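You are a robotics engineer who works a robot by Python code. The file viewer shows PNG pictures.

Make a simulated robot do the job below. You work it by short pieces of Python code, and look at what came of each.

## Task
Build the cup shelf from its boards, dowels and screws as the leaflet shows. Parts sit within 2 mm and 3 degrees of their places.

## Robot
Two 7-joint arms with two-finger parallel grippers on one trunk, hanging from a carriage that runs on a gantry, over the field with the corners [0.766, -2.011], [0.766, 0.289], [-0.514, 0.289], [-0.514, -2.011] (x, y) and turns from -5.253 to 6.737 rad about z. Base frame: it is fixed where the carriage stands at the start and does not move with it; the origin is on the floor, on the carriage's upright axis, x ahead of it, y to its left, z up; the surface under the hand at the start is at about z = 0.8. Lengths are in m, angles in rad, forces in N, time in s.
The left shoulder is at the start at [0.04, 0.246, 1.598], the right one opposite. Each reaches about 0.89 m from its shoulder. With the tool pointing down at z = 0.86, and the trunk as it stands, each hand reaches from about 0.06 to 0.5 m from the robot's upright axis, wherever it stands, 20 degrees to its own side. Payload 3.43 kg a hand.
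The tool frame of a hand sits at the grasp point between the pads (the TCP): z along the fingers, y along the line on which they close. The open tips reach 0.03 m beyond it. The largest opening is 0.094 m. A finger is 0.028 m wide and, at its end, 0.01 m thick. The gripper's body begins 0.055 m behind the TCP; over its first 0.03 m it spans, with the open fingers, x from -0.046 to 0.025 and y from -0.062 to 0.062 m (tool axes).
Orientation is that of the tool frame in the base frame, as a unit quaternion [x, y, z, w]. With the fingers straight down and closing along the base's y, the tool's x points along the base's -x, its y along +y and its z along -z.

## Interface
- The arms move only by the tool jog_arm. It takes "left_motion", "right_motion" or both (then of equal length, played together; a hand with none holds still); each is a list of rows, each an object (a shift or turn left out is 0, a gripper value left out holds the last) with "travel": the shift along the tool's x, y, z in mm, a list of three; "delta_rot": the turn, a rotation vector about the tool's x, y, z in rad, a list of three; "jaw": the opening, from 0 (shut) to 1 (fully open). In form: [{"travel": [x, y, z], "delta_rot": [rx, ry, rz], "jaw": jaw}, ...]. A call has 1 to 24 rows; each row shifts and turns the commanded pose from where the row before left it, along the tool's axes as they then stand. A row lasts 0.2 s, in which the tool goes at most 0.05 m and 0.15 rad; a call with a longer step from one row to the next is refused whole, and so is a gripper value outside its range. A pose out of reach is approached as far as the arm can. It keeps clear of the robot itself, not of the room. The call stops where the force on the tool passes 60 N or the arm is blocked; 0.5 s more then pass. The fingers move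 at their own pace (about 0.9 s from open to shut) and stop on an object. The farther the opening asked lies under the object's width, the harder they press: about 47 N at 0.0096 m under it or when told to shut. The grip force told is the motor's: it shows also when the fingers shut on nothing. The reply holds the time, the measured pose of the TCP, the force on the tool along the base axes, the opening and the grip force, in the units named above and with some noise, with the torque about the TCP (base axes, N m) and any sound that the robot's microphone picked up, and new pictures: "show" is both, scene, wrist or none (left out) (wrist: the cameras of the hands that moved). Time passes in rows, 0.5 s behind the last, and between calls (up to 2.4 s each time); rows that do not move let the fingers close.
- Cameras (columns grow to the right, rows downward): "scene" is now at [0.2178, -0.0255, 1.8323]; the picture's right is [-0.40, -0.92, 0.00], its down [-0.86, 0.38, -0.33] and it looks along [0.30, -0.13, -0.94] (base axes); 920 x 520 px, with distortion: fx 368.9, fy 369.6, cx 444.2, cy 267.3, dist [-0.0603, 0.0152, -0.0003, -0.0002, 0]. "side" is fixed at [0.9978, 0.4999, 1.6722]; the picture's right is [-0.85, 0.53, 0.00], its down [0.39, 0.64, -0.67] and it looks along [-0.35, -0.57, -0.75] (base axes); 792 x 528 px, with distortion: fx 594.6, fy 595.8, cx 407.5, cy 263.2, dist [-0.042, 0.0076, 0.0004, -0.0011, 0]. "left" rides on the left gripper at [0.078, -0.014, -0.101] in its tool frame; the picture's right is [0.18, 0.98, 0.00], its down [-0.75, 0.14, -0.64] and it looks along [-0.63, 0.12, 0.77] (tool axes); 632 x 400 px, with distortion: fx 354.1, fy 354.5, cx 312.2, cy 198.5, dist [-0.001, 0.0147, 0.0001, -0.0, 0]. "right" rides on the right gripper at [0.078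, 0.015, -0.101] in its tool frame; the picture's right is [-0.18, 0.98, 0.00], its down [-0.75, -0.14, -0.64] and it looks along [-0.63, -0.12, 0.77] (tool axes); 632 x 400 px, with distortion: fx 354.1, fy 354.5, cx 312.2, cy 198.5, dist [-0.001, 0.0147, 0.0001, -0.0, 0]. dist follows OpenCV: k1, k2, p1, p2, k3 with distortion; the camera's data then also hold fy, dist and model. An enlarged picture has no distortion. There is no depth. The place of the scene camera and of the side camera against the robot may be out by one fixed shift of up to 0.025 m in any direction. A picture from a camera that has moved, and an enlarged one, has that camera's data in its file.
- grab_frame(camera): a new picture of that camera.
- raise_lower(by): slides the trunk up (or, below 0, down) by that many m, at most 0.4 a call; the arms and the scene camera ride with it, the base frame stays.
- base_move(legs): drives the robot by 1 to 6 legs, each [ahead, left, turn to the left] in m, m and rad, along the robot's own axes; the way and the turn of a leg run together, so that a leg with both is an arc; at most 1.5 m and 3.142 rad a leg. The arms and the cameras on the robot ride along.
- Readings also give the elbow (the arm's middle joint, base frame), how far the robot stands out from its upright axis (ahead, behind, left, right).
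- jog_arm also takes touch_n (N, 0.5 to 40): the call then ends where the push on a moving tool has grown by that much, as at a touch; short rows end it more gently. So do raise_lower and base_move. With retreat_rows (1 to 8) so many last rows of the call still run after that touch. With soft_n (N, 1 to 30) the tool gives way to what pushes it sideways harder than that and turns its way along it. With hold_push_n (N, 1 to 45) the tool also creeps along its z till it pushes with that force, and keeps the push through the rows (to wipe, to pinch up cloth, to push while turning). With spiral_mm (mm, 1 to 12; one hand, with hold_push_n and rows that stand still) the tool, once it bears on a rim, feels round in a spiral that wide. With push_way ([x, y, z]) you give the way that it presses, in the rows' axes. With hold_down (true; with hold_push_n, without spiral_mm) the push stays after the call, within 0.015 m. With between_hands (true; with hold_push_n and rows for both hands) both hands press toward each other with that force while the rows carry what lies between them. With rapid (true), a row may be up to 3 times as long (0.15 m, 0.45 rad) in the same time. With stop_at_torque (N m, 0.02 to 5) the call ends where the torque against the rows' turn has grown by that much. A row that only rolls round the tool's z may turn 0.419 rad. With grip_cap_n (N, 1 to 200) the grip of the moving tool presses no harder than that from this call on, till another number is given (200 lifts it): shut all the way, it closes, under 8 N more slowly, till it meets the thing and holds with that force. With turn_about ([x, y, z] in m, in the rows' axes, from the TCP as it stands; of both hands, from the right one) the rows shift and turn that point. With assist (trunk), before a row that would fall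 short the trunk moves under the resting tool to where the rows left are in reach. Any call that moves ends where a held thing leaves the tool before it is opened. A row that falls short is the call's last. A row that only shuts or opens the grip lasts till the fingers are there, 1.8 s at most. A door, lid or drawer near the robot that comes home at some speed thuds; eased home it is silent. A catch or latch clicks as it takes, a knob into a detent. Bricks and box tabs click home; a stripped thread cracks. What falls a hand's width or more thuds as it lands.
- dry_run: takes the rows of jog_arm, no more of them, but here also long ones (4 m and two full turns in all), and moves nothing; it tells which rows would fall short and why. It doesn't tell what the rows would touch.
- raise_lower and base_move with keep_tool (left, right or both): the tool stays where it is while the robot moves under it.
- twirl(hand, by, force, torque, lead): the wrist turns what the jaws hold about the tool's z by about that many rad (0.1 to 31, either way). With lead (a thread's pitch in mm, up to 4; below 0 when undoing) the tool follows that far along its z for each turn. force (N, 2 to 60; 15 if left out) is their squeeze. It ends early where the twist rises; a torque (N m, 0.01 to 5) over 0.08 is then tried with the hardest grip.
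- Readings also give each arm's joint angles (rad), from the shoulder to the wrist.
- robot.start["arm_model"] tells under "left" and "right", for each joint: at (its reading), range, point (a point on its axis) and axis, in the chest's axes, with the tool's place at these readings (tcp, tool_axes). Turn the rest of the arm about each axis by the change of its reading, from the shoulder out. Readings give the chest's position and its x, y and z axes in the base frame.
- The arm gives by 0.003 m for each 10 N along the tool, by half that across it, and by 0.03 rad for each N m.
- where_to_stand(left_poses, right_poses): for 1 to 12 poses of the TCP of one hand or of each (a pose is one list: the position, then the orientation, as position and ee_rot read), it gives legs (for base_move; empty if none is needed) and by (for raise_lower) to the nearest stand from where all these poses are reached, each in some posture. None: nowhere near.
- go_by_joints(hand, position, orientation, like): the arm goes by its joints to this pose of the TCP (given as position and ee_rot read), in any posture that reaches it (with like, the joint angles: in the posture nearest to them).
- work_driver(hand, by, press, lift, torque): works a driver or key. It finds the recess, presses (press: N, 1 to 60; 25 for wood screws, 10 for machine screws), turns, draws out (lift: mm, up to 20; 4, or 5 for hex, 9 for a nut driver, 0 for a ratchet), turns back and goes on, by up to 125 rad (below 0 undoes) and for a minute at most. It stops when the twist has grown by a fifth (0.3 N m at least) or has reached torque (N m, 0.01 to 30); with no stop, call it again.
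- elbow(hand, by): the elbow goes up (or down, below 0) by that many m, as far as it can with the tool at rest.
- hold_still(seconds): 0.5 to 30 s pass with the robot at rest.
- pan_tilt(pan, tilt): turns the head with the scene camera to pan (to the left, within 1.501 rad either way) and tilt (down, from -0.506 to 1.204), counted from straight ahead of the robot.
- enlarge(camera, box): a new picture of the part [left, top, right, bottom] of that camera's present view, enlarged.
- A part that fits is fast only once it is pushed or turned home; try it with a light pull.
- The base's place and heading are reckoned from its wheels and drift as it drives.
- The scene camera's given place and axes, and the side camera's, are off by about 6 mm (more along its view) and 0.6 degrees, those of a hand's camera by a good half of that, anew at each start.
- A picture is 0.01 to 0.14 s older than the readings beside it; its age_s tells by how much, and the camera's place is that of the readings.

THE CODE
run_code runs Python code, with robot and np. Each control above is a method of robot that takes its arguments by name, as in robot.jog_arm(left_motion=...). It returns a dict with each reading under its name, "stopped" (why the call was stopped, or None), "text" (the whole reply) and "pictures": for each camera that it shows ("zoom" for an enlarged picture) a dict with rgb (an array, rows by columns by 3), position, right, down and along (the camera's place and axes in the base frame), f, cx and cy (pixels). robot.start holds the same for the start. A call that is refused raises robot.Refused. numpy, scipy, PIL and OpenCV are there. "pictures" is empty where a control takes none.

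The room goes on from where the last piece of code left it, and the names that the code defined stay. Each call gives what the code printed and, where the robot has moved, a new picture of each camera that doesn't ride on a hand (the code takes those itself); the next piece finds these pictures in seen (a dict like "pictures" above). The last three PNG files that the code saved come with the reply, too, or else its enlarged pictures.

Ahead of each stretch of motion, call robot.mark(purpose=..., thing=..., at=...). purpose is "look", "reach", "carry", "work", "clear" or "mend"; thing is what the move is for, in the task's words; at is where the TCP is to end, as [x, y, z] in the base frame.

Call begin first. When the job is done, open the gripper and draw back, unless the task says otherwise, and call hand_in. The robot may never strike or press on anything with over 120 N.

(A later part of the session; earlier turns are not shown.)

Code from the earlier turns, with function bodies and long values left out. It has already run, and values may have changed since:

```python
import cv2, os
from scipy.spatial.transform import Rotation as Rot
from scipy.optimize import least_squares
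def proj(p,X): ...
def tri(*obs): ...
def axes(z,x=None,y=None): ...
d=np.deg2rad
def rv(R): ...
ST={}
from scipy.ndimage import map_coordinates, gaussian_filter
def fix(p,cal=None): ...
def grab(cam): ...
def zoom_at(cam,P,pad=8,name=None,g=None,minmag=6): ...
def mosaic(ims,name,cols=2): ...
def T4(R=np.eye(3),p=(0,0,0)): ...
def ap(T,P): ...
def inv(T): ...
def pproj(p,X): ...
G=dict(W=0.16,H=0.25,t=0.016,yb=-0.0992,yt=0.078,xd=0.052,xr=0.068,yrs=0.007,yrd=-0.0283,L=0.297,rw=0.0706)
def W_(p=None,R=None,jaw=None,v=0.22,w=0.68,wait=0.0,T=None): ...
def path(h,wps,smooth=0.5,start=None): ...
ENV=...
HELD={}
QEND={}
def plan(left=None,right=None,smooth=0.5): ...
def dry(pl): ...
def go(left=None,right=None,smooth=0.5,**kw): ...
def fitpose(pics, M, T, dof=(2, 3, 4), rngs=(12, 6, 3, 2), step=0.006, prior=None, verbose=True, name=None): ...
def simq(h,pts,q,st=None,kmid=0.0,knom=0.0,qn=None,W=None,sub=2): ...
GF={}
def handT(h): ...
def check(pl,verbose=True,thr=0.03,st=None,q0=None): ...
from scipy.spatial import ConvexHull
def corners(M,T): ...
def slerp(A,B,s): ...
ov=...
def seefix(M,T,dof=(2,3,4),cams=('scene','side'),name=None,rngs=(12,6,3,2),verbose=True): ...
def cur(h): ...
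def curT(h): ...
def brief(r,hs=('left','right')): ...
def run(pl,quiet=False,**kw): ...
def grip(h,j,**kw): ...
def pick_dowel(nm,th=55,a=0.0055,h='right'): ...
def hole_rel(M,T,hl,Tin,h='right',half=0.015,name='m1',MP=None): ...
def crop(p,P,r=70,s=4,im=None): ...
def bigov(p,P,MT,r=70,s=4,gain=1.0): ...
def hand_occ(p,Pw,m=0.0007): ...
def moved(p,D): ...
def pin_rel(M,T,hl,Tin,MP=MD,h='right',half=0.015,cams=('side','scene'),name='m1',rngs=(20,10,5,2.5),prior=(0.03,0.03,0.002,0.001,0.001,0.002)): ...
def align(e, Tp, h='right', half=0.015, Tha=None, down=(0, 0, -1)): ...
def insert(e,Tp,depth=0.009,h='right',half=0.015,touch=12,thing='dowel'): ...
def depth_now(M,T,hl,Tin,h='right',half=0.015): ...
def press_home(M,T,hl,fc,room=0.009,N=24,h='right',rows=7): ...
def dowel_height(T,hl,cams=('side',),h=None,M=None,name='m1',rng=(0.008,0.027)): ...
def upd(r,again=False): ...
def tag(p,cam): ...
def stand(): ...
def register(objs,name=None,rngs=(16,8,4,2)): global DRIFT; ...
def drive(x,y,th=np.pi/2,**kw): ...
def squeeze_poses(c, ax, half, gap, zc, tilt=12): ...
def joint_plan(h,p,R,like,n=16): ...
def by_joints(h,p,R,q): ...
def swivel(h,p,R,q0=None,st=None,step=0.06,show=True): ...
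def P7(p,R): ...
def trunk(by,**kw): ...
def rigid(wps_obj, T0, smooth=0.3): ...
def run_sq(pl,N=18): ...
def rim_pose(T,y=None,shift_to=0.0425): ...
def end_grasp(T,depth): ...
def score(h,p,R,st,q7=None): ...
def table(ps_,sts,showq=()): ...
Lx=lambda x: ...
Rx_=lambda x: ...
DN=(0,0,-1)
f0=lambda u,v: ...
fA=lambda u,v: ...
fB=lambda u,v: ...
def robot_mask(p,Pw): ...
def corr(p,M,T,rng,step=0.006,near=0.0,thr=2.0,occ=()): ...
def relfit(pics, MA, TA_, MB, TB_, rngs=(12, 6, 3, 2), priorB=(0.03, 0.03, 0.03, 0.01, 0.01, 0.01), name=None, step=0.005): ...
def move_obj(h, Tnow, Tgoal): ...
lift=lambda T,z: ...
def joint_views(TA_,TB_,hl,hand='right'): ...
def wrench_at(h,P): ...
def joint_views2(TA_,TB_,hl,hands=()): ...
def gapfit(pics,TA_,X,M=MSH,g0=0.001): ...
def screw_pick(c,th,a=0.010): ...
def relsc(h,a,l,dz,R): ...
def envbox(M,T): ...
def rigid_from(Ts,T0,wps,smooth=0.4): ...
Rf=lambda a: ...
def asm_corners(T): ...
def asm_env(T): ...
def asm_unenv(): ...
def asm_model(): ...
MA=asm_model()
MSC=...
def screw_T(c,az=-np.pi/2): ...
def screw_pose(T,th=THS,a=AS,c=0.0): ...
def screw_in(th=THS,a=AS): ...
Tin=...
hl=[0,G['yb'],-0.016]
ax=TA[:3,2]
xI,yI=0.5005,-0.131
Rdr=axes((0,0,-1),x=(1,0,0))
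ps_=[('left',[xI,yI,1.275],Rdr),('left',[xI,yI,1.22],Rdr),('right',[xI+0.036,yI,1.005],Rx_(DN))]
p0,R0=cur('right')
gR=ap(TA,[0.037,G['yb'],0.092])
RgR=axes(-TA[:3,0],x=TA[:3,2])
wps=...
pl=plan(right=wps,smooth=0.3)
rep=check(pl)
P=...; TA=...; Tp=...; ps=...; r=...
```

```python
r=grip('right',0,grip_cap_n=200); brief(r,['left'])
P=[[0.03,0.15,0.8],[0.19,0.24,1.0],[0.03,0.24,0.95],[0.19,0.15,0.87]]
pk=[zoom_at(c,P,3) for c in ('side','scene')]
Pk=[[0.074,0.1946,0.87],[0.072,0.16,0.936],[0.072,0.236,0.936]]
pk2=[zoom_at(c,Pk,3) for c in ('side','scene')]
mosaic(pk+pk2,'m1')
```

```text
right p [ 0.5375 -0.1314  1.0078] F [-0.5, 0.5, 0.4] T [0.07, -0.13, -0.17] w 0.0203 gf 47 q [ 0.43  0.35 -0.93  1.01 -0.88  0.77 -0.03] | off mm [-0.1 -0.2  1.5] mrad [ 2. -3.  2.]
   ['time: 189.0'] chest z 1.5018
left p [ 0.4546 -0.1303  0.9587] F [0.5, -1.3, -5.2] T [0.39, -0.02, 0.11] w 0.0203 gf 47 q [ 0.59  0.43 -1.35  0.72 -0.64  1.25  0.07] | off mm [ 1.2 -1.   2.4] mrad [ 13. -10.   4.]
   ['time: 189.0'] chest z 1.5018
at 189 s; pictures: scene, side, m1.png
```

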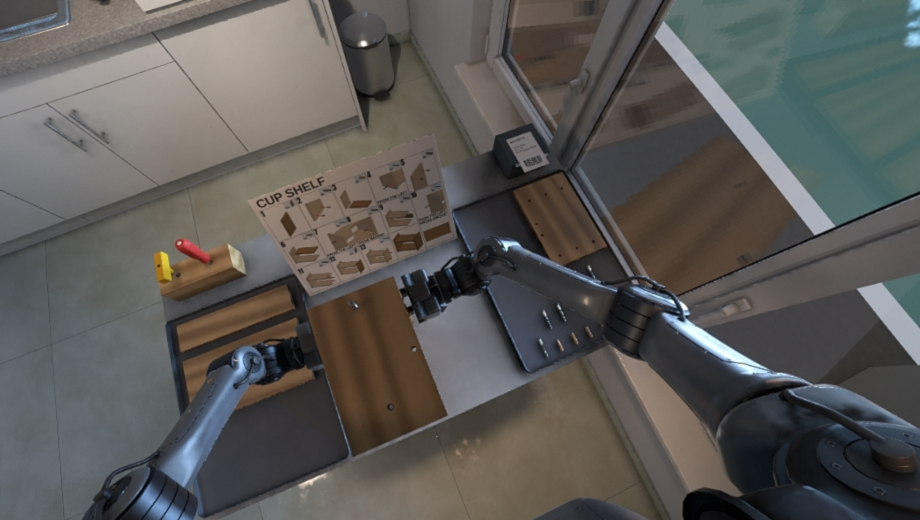

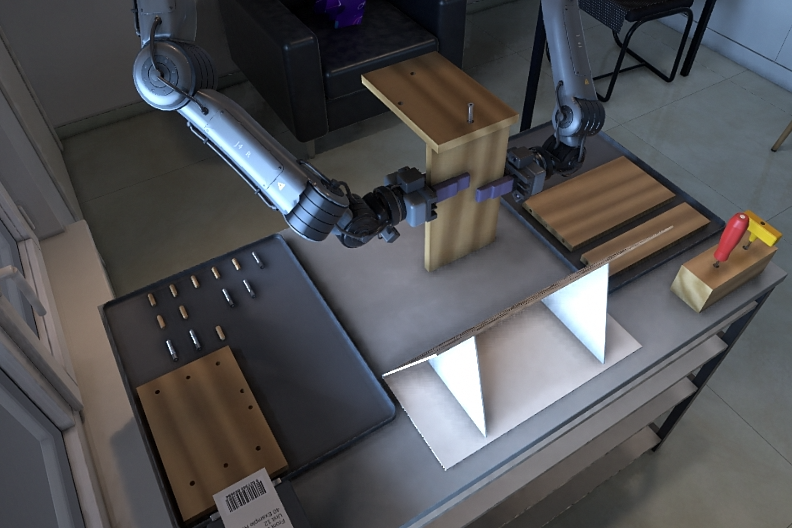

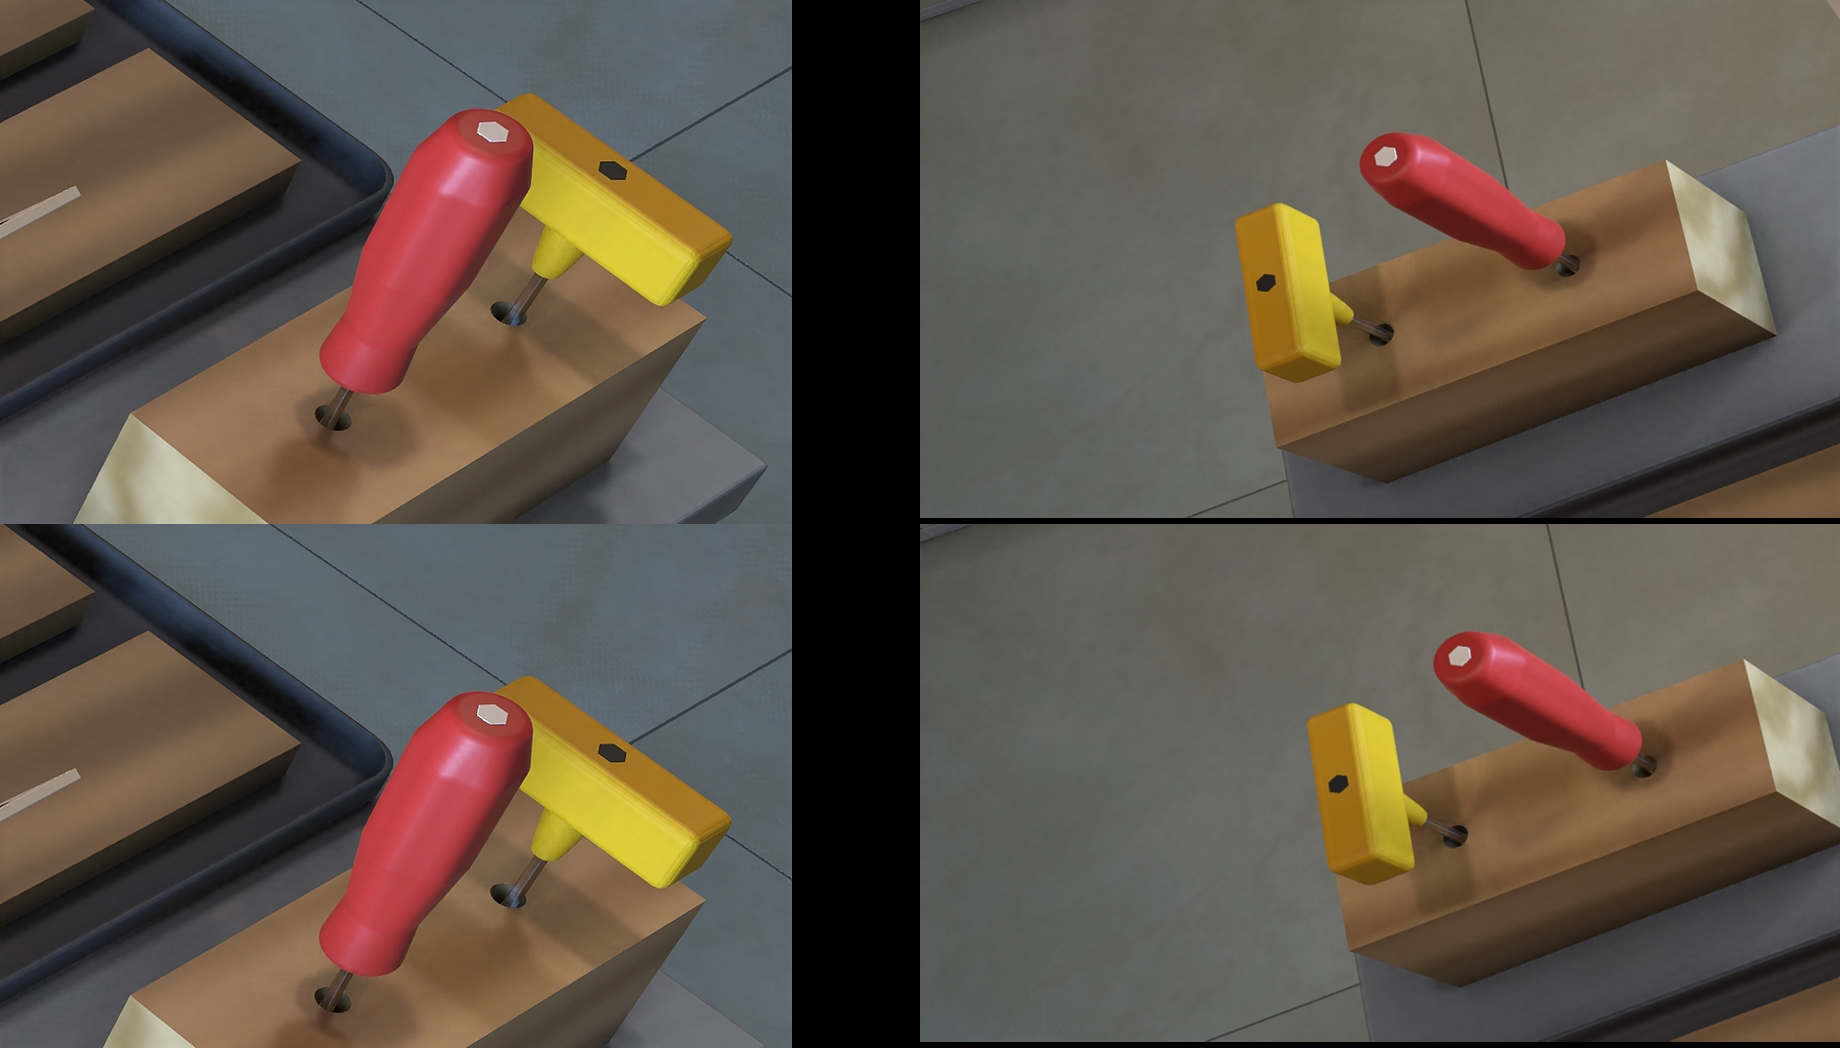

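```python
a,b=fix(pk[0]),fix(pk[1])
top=tri((a,(612.5,170.5)),(b,(345.8,283))); cone=tri((a,(545,269)),(b,(426,316))); hk=tri((a,(508.5,313.5)),(b,(460.5,334.5))); red=tri((a,(492.5,132)),(b,(465.5,157)))
print(top,cone,hk,red)
def key_model(hl_=0.0375,hw=0.010,ht=0.024,r=0.0025,Lk=0.12):
    # origin: top centre; z down the shaft; x along the bar
    S=np.array([[np.cos(t)*np.cos(f),np.sin(t)*np.cos(f),np.sin(f)] for t in np.linspace(0,2*np.pi,12,endpoint=False) for f in np.linspace(-np.pi/2,np.pi/2,7)])*r
    V=np.vstack([S+[sx*(hl_-r),sy*(hw-r),z] for sx in(-1,1) for sy in(-1,1) for z in (r,ht-r)])
    return dict(boxes=[],hulls=[V],hstep=0.002,wood=False)
def yellow(p):
    im=p['rgb'].astype(float); R_,G_,B_=im[...,0],im[...,1],im[...,2]; return ((G_-B_)>0.55*G_)&(G_>0.55*R_)&(R_>60)
ax=cone[0]-top[0]; TK=T4(axes(ax,x=(0,-1,0)),top[0]); print(TK)
from scipy.ndimage import distance_transform_edt as edt, binary_fill_holes
def sdf(m): m=binary_fill_holes(m); return edt(~m)-edt(m)
SD=[sdf(yellow(p)) for p in (a,b)]
def mkK(x): return T4(Rot.from_rotvec(x[:3]).as_matrix()@TK[:3,:3],TK[:3,3]+x[3:6]),key_model(*x[6:9])
def fK(x):
    T,M=mkK(x); out=[]
    for p,sd in zip((a,b),SD):
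        uv=pproj(p,ap(T,M['hulls'][0])); h=uv[ConvexHull(uv).vertices]; h=np.vstack([h,h[:1]]); s=np.r_[0,np.cumsum(np.linalg.norm(np.diff(h,axis=0),axis=1))]
        c=h[:-1].mean(0); k=np.argmax(h[:-1]@[0.3,1]); ss=(np.linspace(0,s[-1],120,endpoint=False)+s[k])%s[-1]; q=np.c_[np.interp(ss,s,h[:,0]),np.interp(ss,s,h[:,1])]
        out.append(map_coordinates(sd,q.T[::-1],order=1))
    return np.concatenate(out+[x[3:6]/0.0004])
s=least_squares(fK,[0,0,0,0,0,0,0.0375,0.01,0.024],loss='cauchy',f_scale=1.5,x_scale=0.001,diff_step=None); print(s.x,np.median(np.abs(s.fun)))
TK,MK=mkK(s.x); print(TK); mosaic([ov(p,(MK,TK)) for p in pk],'m1')
```

```text
(array([0.0713, 0.1979, 0.9353]), np.float64(9.933906569280384e-05)) (array([0.073 , 0.1967, 0.8915]), np.float64(0.0003892373120864875)) (array([0.073 , 0.1948, 0.8694]), np.float64(0.00010414549011441875)) (array([0.1628, 0.1946, 0.9953]), np.float64(0.00010661818016094098))
[[-0.001  -0.9992  0.0391  0.0713]
 [-0.9997  0.     -0.0258  0.1979]
 [ 0.0258 -0.0391 -0.9989  0.9353]
 [ 0.      0.      0.      1.    ]]
[-0.0056  0.0304  0.0058  0.0004  0.0001 -0.0003  0.0374  0.0104  0.0232] 0.6568108890917891
[[ 0.0057 -0.9999  0.0089  0.0716]
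 [-0.9995 -0.006  -0.0312  0.198 ]
 [ 0.0313 -0.0087 -0.9995  0.935 ]
 [ 0.      0.      0.      1.    ]]
at 189 s; pictures: m1.png
```

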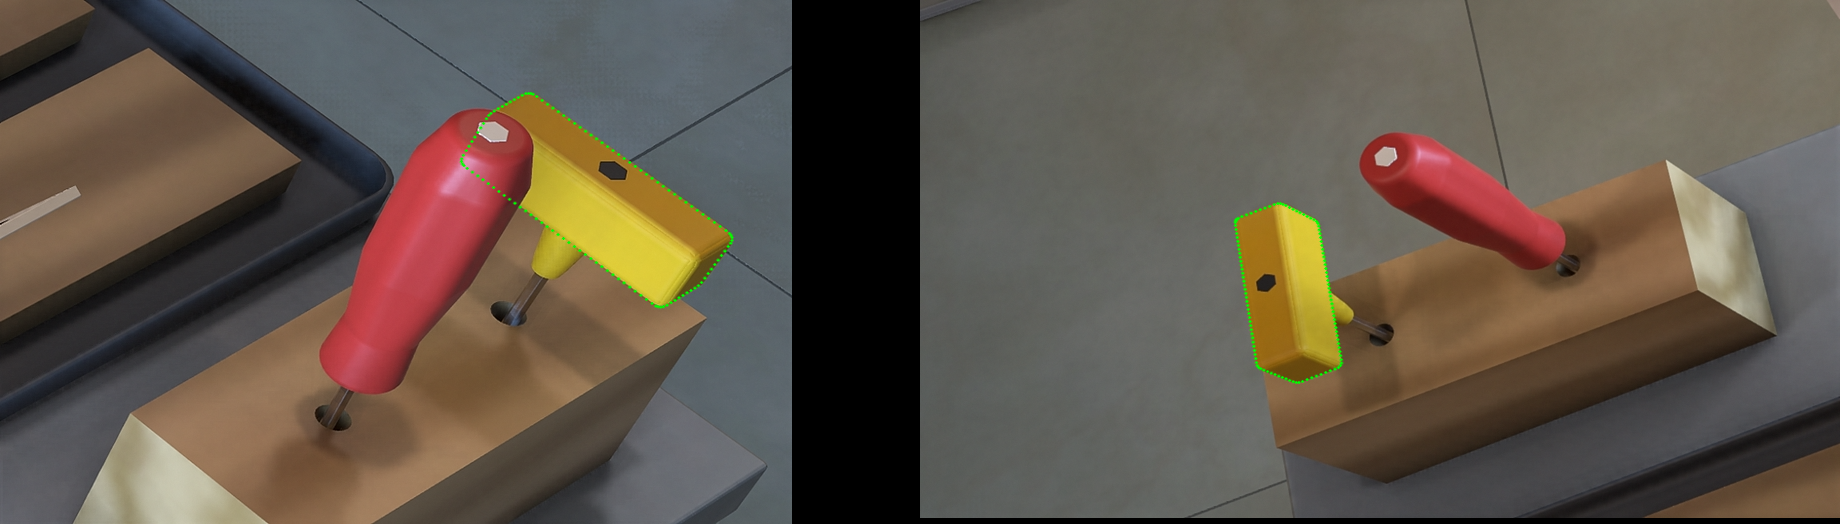

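```python
gl,gr=grab('left'),grab('right'); s=stand()
ims=[]
for g in (gl,gr,grab('side')):
    im=np.clip(g['rgb']*1.4,0,255).astype(np.uint8)
    for z in (1.1,1.2,1.3,1.4,1.5):
        X=np.array([s[0],s[1],z])
        if (X-g['position'])@g['along']>0.05:
            u,v=proj(g,X); print(g['cam'],z,round(u),round(v))
            if abs(u)<2000 and abs(v)<2000: cv2.circle(im,(int(u),int(v)),4,(0,255,0),-1)
    ims.append(im)
mosaic(ims,'m1')
print({k:(v if k not in('left','right') else '...') for k,v in robot.start['arm_model'].items()}, robot.start['arm_model']['left'].keys() if hasattr(robot.start['arm_model']['left'],'keys') else '')
```

```text
left 1.1 -383 162
left 1.2 -226 260
left 1.3 -141 320
left 1.4 -85 362
left 1.5 -45 392
right 1.1 3078 315
right 1.2 1409 433
right 1.3 1041 470
right 1.4 884 495
right 1.5 794 514
side 1.1 330 34
side 1.2 325 -16
side 1.3 319 -73
side 1.4 313 -137
side 1.5 305 -211
{'left': '...', 'right': '...'} dict_keys(['at', 'range', 'point', 'axis', 'slides', 'tcp', 'tool_axes'])
at 189 s; pictures: m1.png
```

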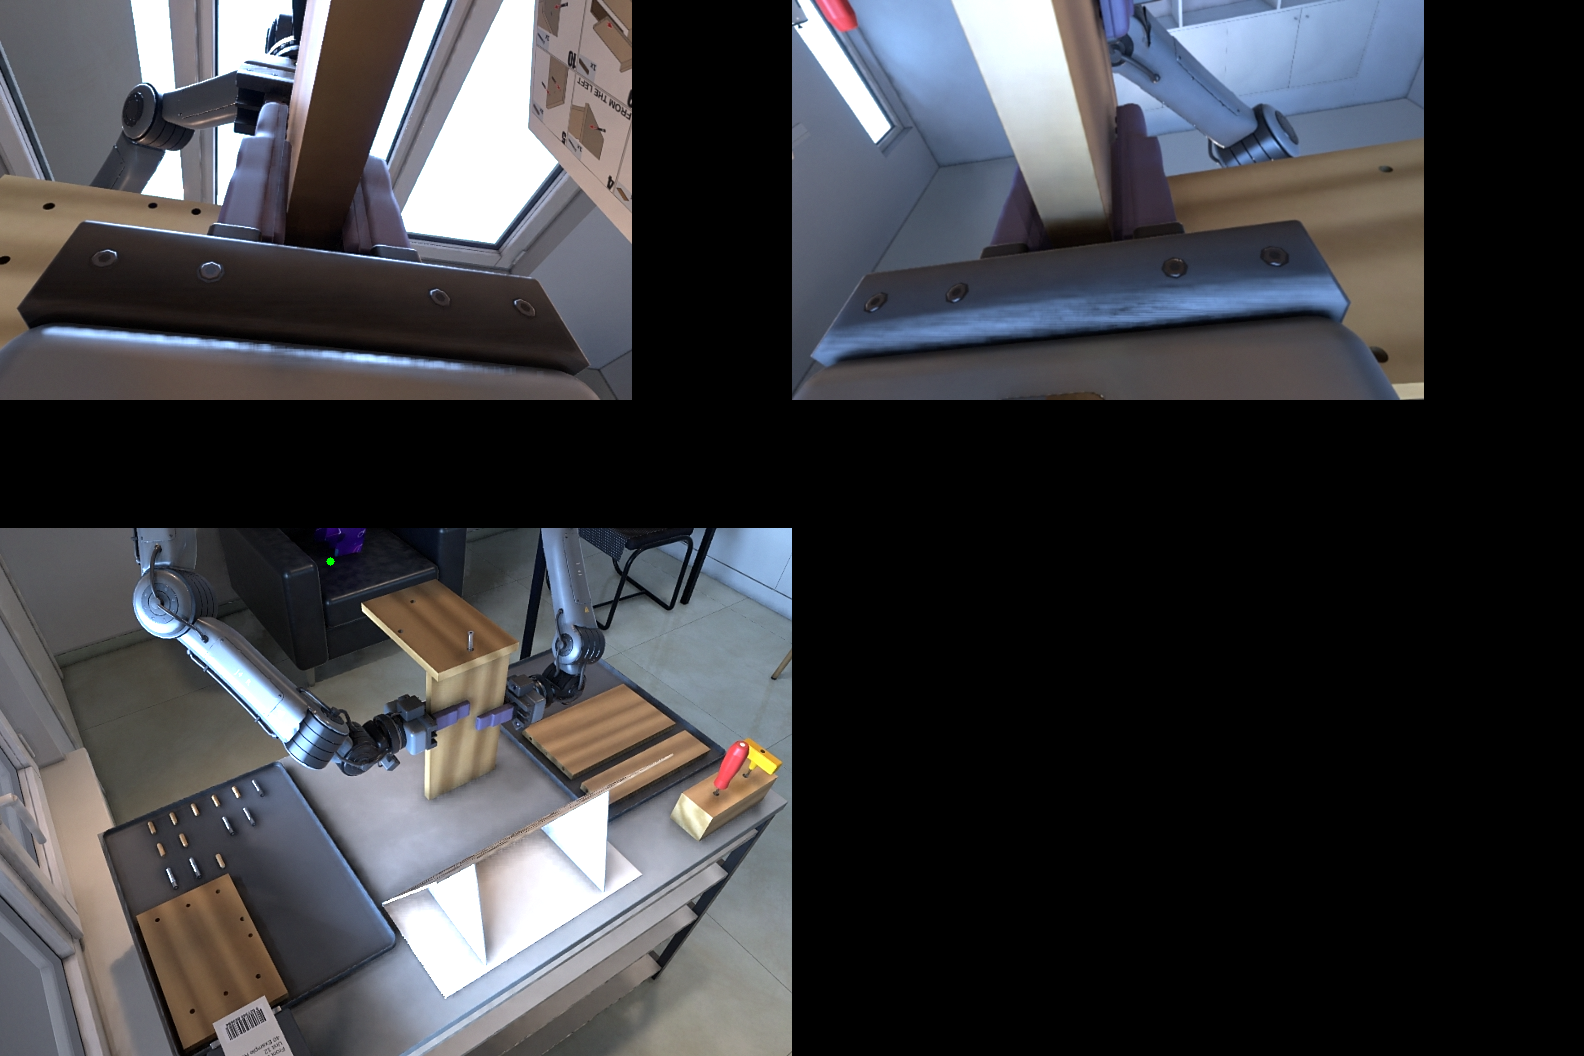

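```python
KD=0.019
def key_grasp(TK): 
    R=TK[:3,:3]; return ap(TK,[0,0,KD]),R
ENV.pop('tools'); ENV['red']=(np.eye(4),np.array([0.145,0.178,0.87]),np.array([0.18,0.212,0.996])); ENV['key']=(TK,np.array([-0.0375,-0.01,0]),np.array([0.0375,0.01,0.024]))
print(ENV['stand'][1:])
SK=[0.45,-0.37,np.pi/2,stand()[3]]; s=stand(); dS=np.array([SK[0]-s[0],SK[1]-s[1],0])
gK,RK=key_grasp(TK); hov=gK+[0,0,0.075]-dS
p0,R0=cur('left')
wps=[W_(jaw=0.5,wait=0.45),W_(p0+[-0.10,0,0.008],v=0.2),W_([0.27,-0.07,1.0],slerp(R0,RK,0.45)),W_(hov,RK)]
pl=plan(left=wps,smooth=0.35); check(pl); dry(pl); q1=QEND['left'].copy()
swivel('left',hov,RK,q1)
# at the key stand
pts=path('left',[W_(gK,v=0.1),W_(gK+[0,0,0.13])],start=(hov+dS,RK)); qr=simq('right',[(cur('right')[0]+dS*(1-k/10),cur('right')[1],None) for k in range(11)],ST['right_joint angles'],SK,kmid=0.04,knom=0.01); print(np.round(qr[-1],2))
check({'left':pts,'right':[cur('right')+(None,)]*len(pts)},st=SK,q0={'left':q1,'right':qr[-1,:7]}); q2=QEND['left'].copy()
for SD in ([0.56,-0.59,np.pi/2,1.5],[0.6,-0.6,np.pi/2,1.5]):
    dD=np.array([SD[0]-SK[0],SD[1]-SK[1],0]); tgt=np.array([xI,yI,1.27])
    pts=path('left',[W_([0.3,-0.08,1.25]),W_(tgt+[-0.05,0,0.02]),W_(tgt)],start=(gK+[0,0,0.13]+dD,RK))
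    check({'left':pts},st=SD,q0={'left':q2})
```

```text
([0.0, 0.15, 0.798], [0.21, 0.235, 0.873])
left 23 rows, margin 0.16 (j5@21), short 0.000, q [ 0.93  0.51 -0.84  0.61 -1.3  -0.59  1.39] elbow [ 0.16 -0.24  1.33]
  near: ['left fing-shA 12mm@0', 'left cam-shB 13mm@3', 'left cam-rimL2 14mm@0', 'left body-shA 22mm@0', 'left cam-trayL 26mm@0']
dry: every row is in reach
    [ 0.51  0.09  0.17  1.03  0.37 -1.57 -0.56] m 0.43 elbow [ 0.27 -0.31  1.22]
    [ 0.49  0.13  0.24  1.05 -0.17 -1.58 -0.1 ] m 0.43 elbow [ 0.25 -0.32  1.22]
    [ 0.53  0.19  0.27  0.95 -0.69 -1.54  0.37] m 0.47 elbow [ 0.23 -0.31  1.23]
    [ 0.64  0.31  0.1   0.76 -1.11 -1.37  0.83] m 0.36 elbow [ 0.2  -0.28  1.26]
    [ 0.78  0.43 -0.33  0.63 -1.28 -1.01  1.16] m 0.19 elbow [ 0.17 -0.26  1.3 ]
    [ 0.93  0.51 -0.84  0.61 -1.3  -0.59  1.39] m 0.16 elbow [ 0.16 -0.24  1.33]
    [ 1.08  0.55 -1.36  0.67 -1.23 -0.2   1.62] m 0.23 elbow [ 0.15 -0.23  1.36]
    [ 1.25  0.55 -1.88  0.79 -1.07  0.14  1.89] m 0.40 elbow [ 0.15 -0.22  1.4 ]
    [ 1.42  0.5  -2.36  0.92 -0.79  0.38  2.2 ] m 0.21 elbow [ 0.16 -0.2   1.43]
[-0.06  0.71 -0.74  1.52 -0.86  0.74 -0.12  0.  ]
left 10 rows, margin 0.08 (j5@7), short 0.000, q [ 1.09  0.64 -1.21  0.85 -1.38 -0.31  1.7 ] elbow [ 0.03 -0.07  1.38]
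right 10 rows, margin 0.59 (j5@9), short 0.000, q [-0.07  0.7  -0.72  1.51 -0.88  0.74 -0.13] elbow [ 0.9  -0.33  1.23]
  near: ['left fing-key -0mm@2', 'right fing-shA 2mm@0', 'right body-shA 12mm@0', 'left body-red 12mm@4', 'left fing-stand 29mm@4']
left 14 rows, margin 0.02 (j5@10), short 0.000, q [ 1.8   0.33 -1.75  1.73 -1.43  0.23  2.97] elbow [ 0.23 -0.23  1.57]
  near: []
left 13 rows, margin 0.02 (j5@9), short 0.000, q [ 1.81  0.43 -1.78  1.76 -1.43  0.23  2.9 ] elbow [ 0.24 -0.25  1.57]
  near: []
at 189 s; pictures: scene, side
```

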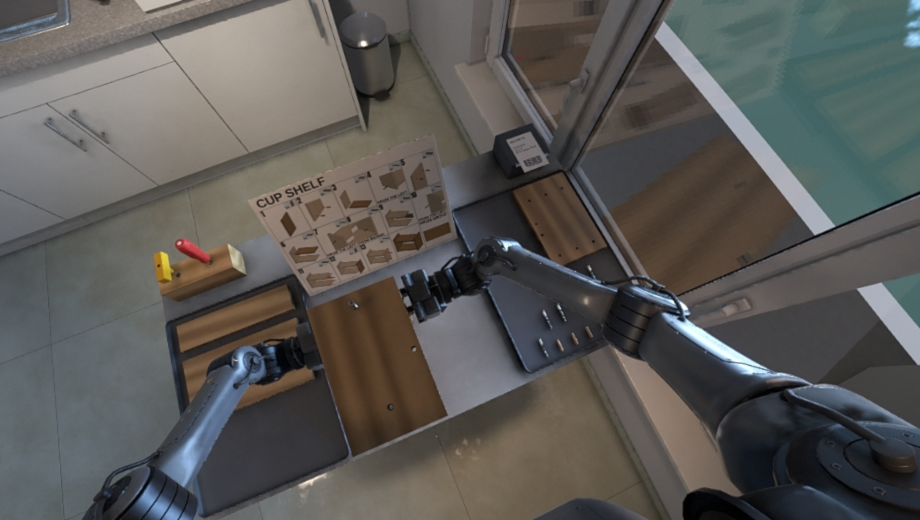

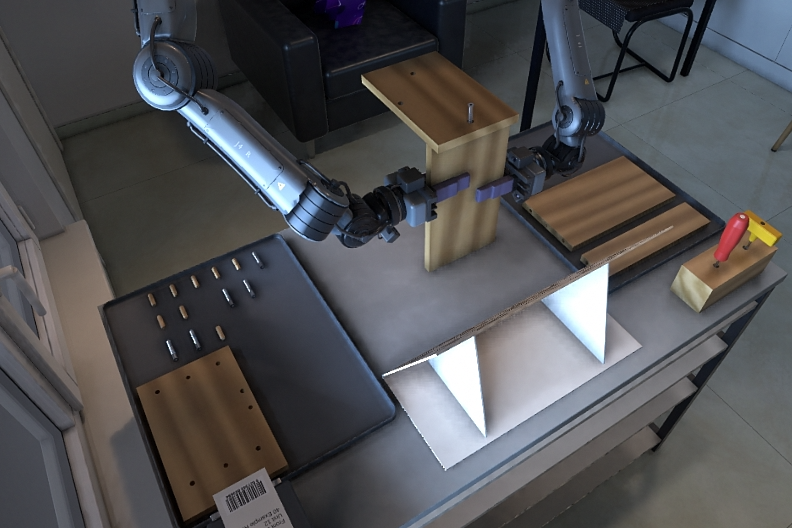

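```python
wps=[W_(jaw=0.5,wait=0.45),W_(p0+[-0.10,0,0.025],v=0.2),W_([0.27,-0.07,1.01],slerp(R0,RK,0.45)),W_(hov,RK)]
pl=plan(left=wps,smooth=0.35); check(pl); r=dry(pl)
robot.mark(purpose='reach',thing='hex key',at=[float(v) for v in gK])
r=run(pl); brief(r,['right'])
TA=seefix(MA,TA,dof=range(6)); asm_env(TA)
if not r['stopped']:
    r=drive(SK[0],SK[1],keep_tool='right')
    TA=seefix(MA,TA,dof=range(6),cams=('side',)); asm_env(TA)
    pk=[zoom_at('side',Pk,3),zoom_at('scene',Pk,3),zoom_at('left',corners(MK,TK),30,g=GF['left']),grab('left')]; mosaic([ov(p,(MK,TK)) for p in pk],'m1')
```

```text
left 23 rows, margin 0.16 (j5@21), short 0.000, q [ 0.93  0.51 -0.86  0.61 -1.3  -0.58  1.4 ] elbow [ 0.16 -0.24  1.33]
  near: ['left fing-shA 12mm@0', 'left cam-rimL2 14mm@0', 'left cam-shB 18mm@3', 'left body-shA 22mm@0', 'left cam-trayL 26mm@0']
dry: every row is in reach
left p [0.1698 0.0239 0.9904] F [0.7, -0.3, 0.3] T [0.0, 0.0, 0.01] w 0.0472 gf 0 q [ 0.93  0.53 -0.9   0.64 -1.3  -0.53  1.43] | off mm [-1.7 -1.1 -0.6] mrad [ 12. -11.   4.]
   ['time: 194.6'] chest z 1.5018
right p [ 0.5377 -0.1319  1.0075] F [1.3, -0.2, 0.3] T [0.23, 0.31, 0.1] w 0.0203 gf 47 q [ 0.44  0.35 -0.94  1.   -0.88  0.78 -0.04] | off mm [ 0.1 -0.6  0.7] mrad [7. 3. 6.]
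   ['time: 194.6'] chest z 1.5018
   scene 195 pts, median |e| 0.34 px
   side 317 pts, median |e| 0.18 px
  pose [ 0.5007 -0.2325  1.0957] euler zyx deg [  -0.03    0.01 -178.93]
left p [0.07   0.1981 0.9897] F [-0.4, -0.7, -0.4] T [0.06, -0.02, 0.0] w 0.0472 gf 0 q [ 0.93  0.53 -0.9   0.64 -1.3  -0.53  1.43] | off mm [0. 0. 0.] mrad [0. 0. 0.]
right p [ 0.5366 -0.1311  1.0076] F [1.6, -1.0, 0.7] T [0.24, 0.19, 0.11] w 0.0203 gf 47 q [-0.05  0.72 -0.78  1.53 -0.82  0.76 -0.1 ] | off mm [0. 0. 0.] mrad [0. 0. 0.]
   ['time: 199.2'] chest z 1.5014
   stand [ 0.4515 -0.3667  1.5701  1.5014]
   side 345 pts, median |e| 0.13 px
  pose [ 0.5004 -0.2317  1.0958] euler zyx deg [   0.02   -0.06 -178.78]
at 199 s; pictures: scene, side, m1.png
```

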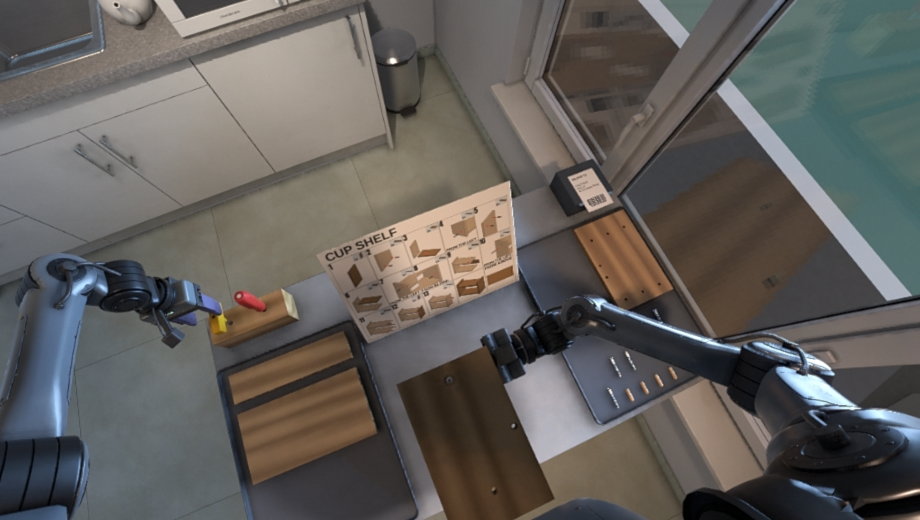

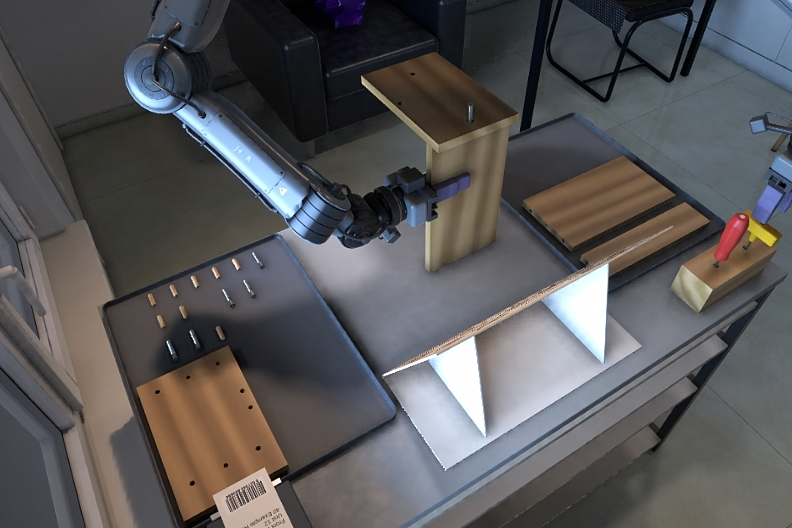

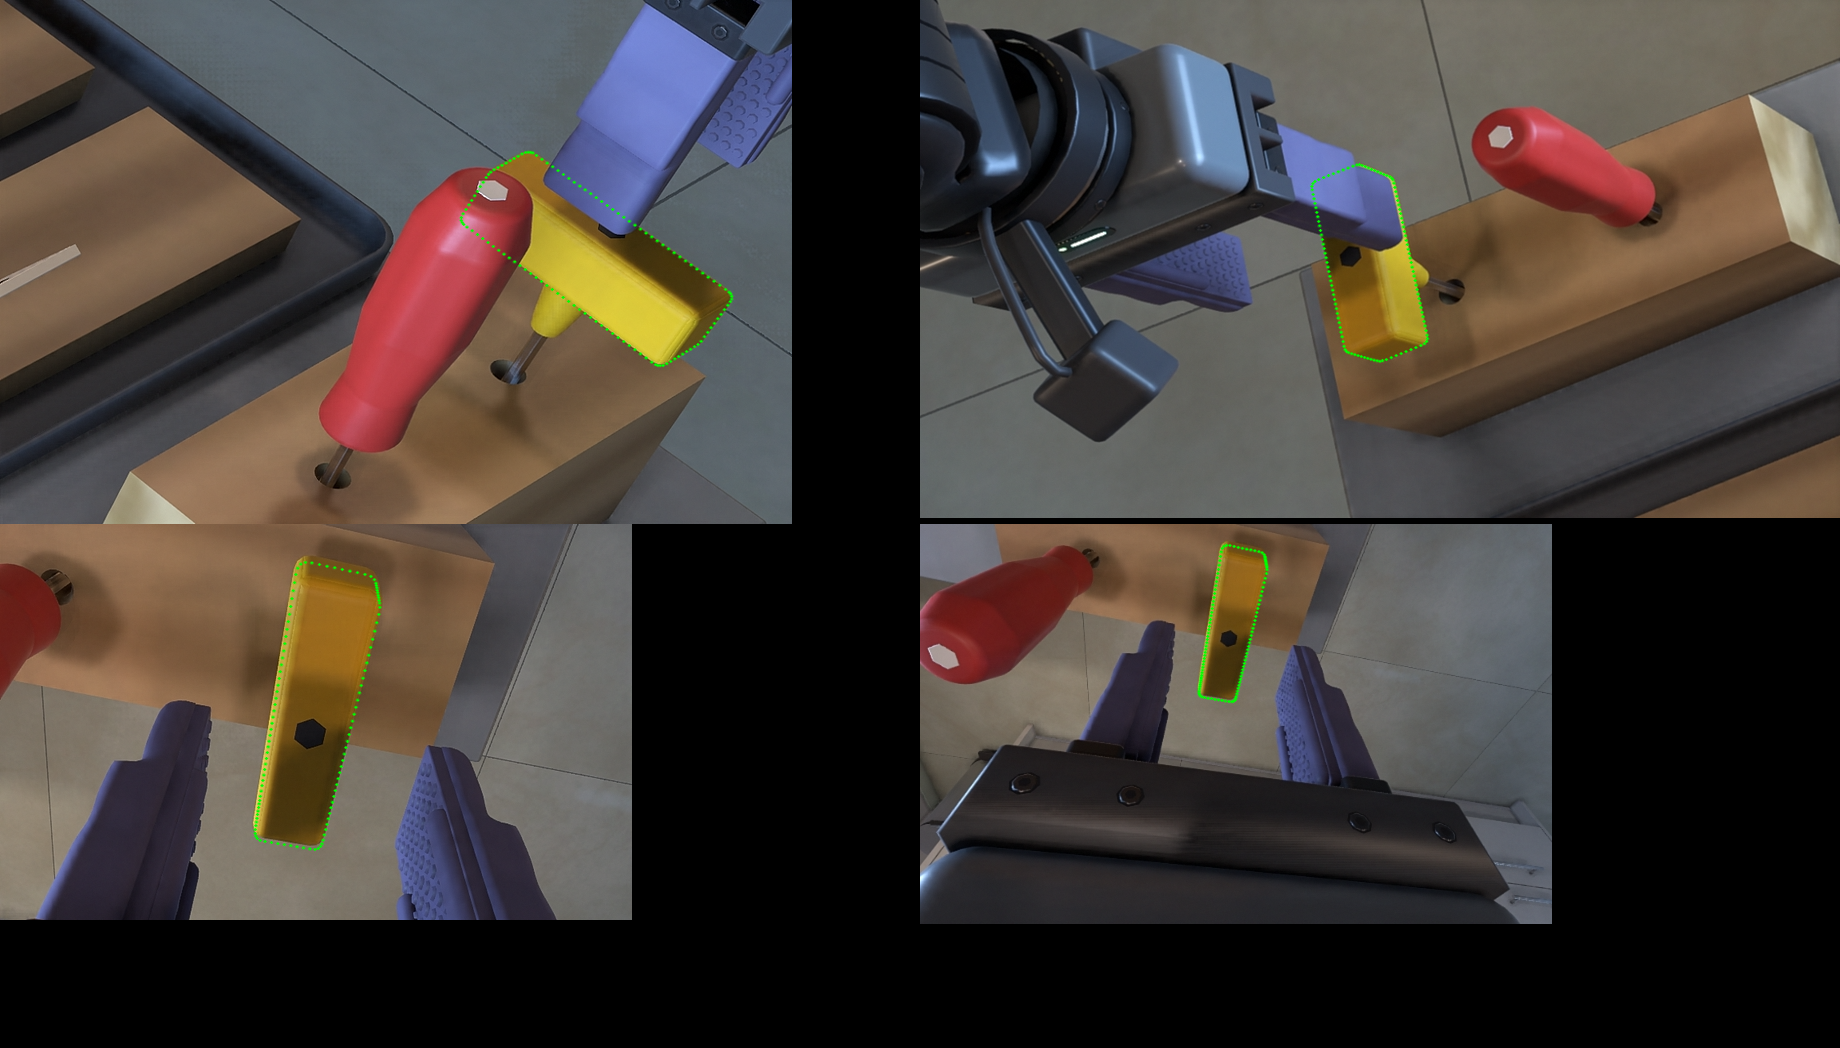

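```python
TK=T4(axes((0.015,-0.029,-1),x=TK[:3,0]),TK[:3,3])
TKa=fitpose([pk[2]],MK,TK,dof=(2,3,4),rngs=(12,6,3,2),name='m2')
def cmd_for(h,Tgoal_app):
    T=Tgoal_app@inv(handT(h))@curT(h); return T[:3,3],T[:3,:3]
g1,R1=key_grasp(TKa); pc,Rc=cmd_for('left',T4(R1,g1)); print(g1,pc,gK)
pc=0.7*pc+0.3*gK; Rc=slerp(R1,Rc,0.5)
r=go(left=[W_(pc-0.03*Rc[:,2],Rc,v=0.15),W_(pc,v=0.08)],smooth=0.25)
p=zoom_at('left',corners(MK,TK),30,g=GF['left']); TKb=fitpose([p],MK,TKa,dof=(2,3,4),rngs=(12,6,3,2)); print(inv(handT('left'))@TKb); mosaic([ov(p,(MK,TKb)),zoom_at('side',Pk,3)],'m1')
```

```text
left 66 pts, median |e| 0.05 px
  pose [0.0724 0.1963 0.935 ] euler zyx deg [ -89.94   -1.67 -179.15]
[0.0727 0.1957 0.916 ] [0.0731 0.1966 0.9166] [0.0718 0.1974 0.916 ]
left p [0.0734 0.1961 0.917 ] F [0.3, -0.3, 0.2] T [0.01, 0.0, 0.0] w 0.0472 gf 0 q [ 0.94  0.3  -0.61  0.12 -0.92 -0.68  0.85] | off mm [ 0.7 -0.7  0.6] mrad [ 4. -1. -3.]
   ['time: 200.8'] chest z 1.5013
   left 38 pts, median |e| 0.40 px
  pose [0.0716 0.1963 0.935 ] euler zyx deg [ -90.86   -1.67 -179.15]
[[ 0.9999 -0.0137  0.0037  0.0002]
 [ 0.0137  0.9999  0.001   0.0012]
 [-0.0037 -0.001   1.     -0.0183]
 [ 0.      0.      0.      1.    ]]
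at 201 s; pictures: scene, side, m2.png, m1.png
```

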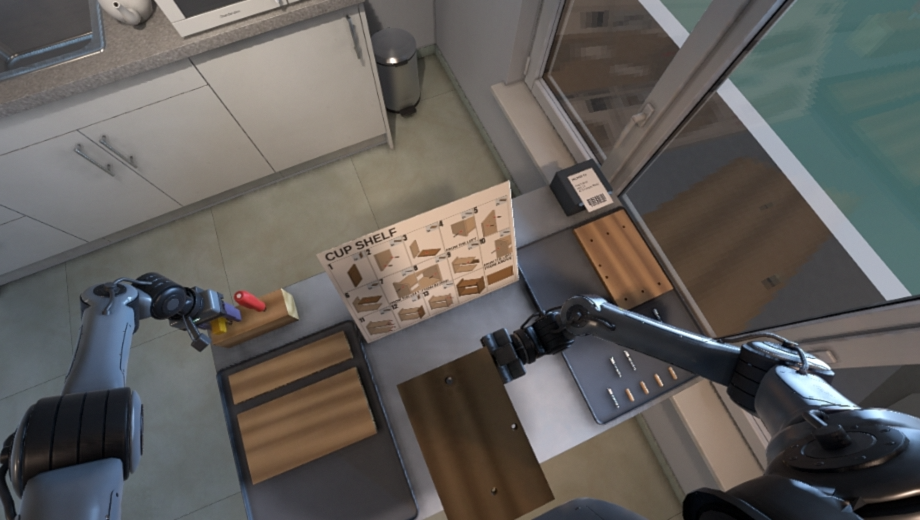

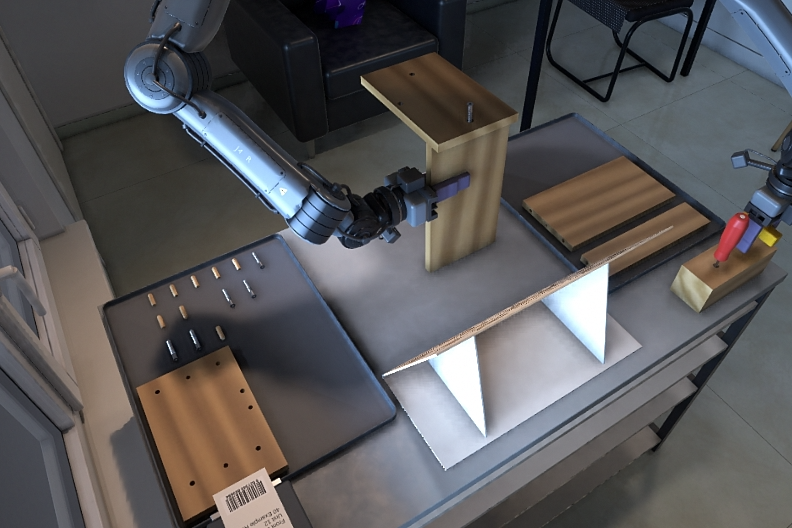

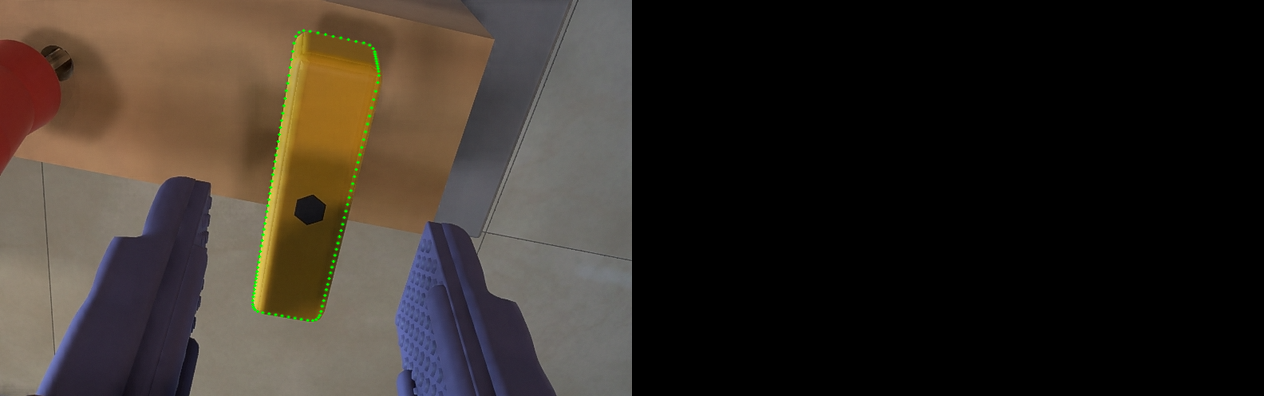

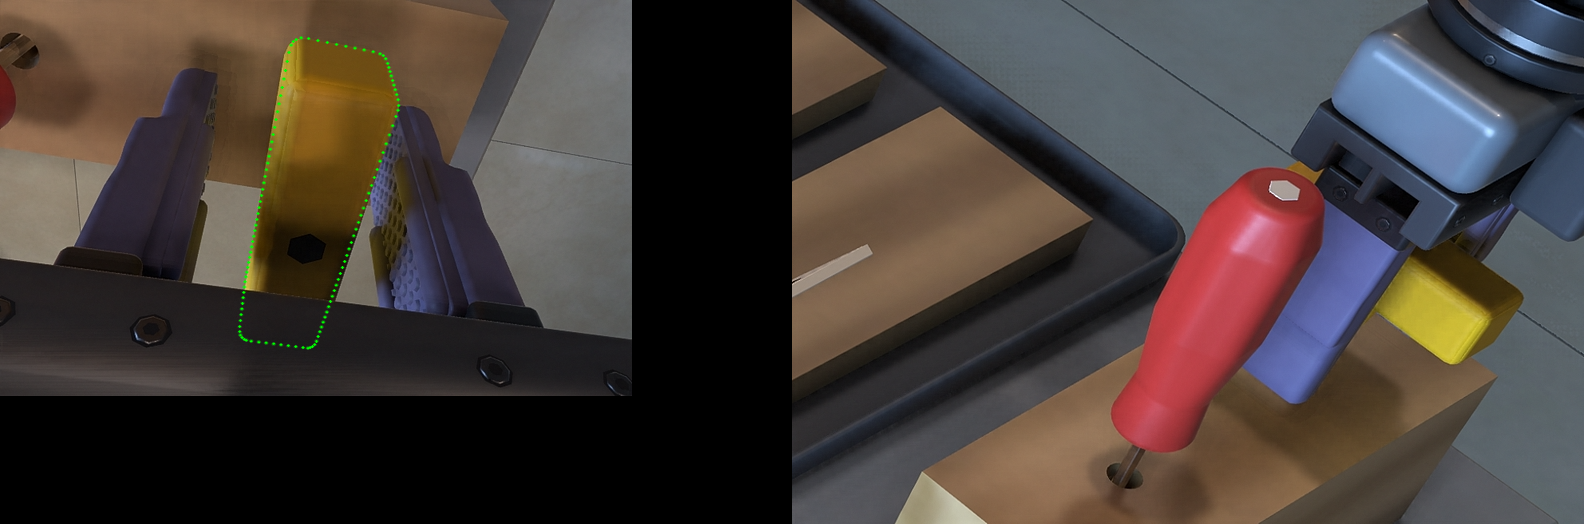

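```python
r=grip('left',0,grip_cap_n=200); KEYHOME=curT('left').copy(); KEYHOME_m=handT('left').copy()
if 0.019<ST['left_grip_width']<0.027:
    p0,R0=cur('left'); ENV.pop('key')
    pl=plan(left=[W_(p0-0.075*R0[:,2],v=0.12),W_(p0+[0.0,-0.01,0.14])],smooth=0.25); check(pl); r=dry(pl)
    robot.mark(purpose='carry',thing='hex key',at=[xI,yI,1.27]); r=run(pl)
    Th=handT('left'); P=ap(Th,[[0,0,0.03],[0,0,0.13]])
    pk=[zoom_at('side',P,10),zoom_at('scene',P,10),zoom_at('left',P,20,g=GF['left'])]
    ims=[]
    for p in pk:
        im=p['rgb'].copy()
        for z in (0.08,0.09,0.10,0.11,0.12):
            u,v=pproj(fix(p),ap(Th,[[0,0,z]]))[0]; cv2.circle(im,(int(round(u)),int(round(v))),1,(0,255,0),-1)
        ims.append(im)
    mosaic(ims,'m1')
```

```text
left p [0.0733 0.1957 0.9168] F [-0.6, 0.4, 0.5] T [0.06, 0.03, 0.03] w 0.0255 gf 47 q [ 0.94  0.31 -0.62  0.12 -0.93 -0.67  0.86] | off mm [ 0.3 -0.8  0.1] mrad [ 2.  0. -2.]
   ['time: 201.7'] chest z 1.5013
left 6 rows, margin 0.06 (j5@5), short 0.000, q [ 1.08  0.71 -1.21  1.   -1.41 -0.3   1.77] elbow [ 0.01 -0.08  1.38]
  near: ['left body-red 11mm@0', 'left fing-stand 24mm@0']
dry: every row is in reach
left p [0.0742 0.186  1.0584] F [0.6, 0.2, -0.8] T [-0.02, 0.01, -0.02] w 0.0255 gf 47 q [ 1.07  0.69 -1.17  0.97 -1.43 -0.33  1.75] | off mm [ 1.1 -0.2  1.7] mrad [-3.  1. -3.]
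   ['time: 203.6'] chest z 1.5017
at 204 s; pictures: scene, side, m1.png
```

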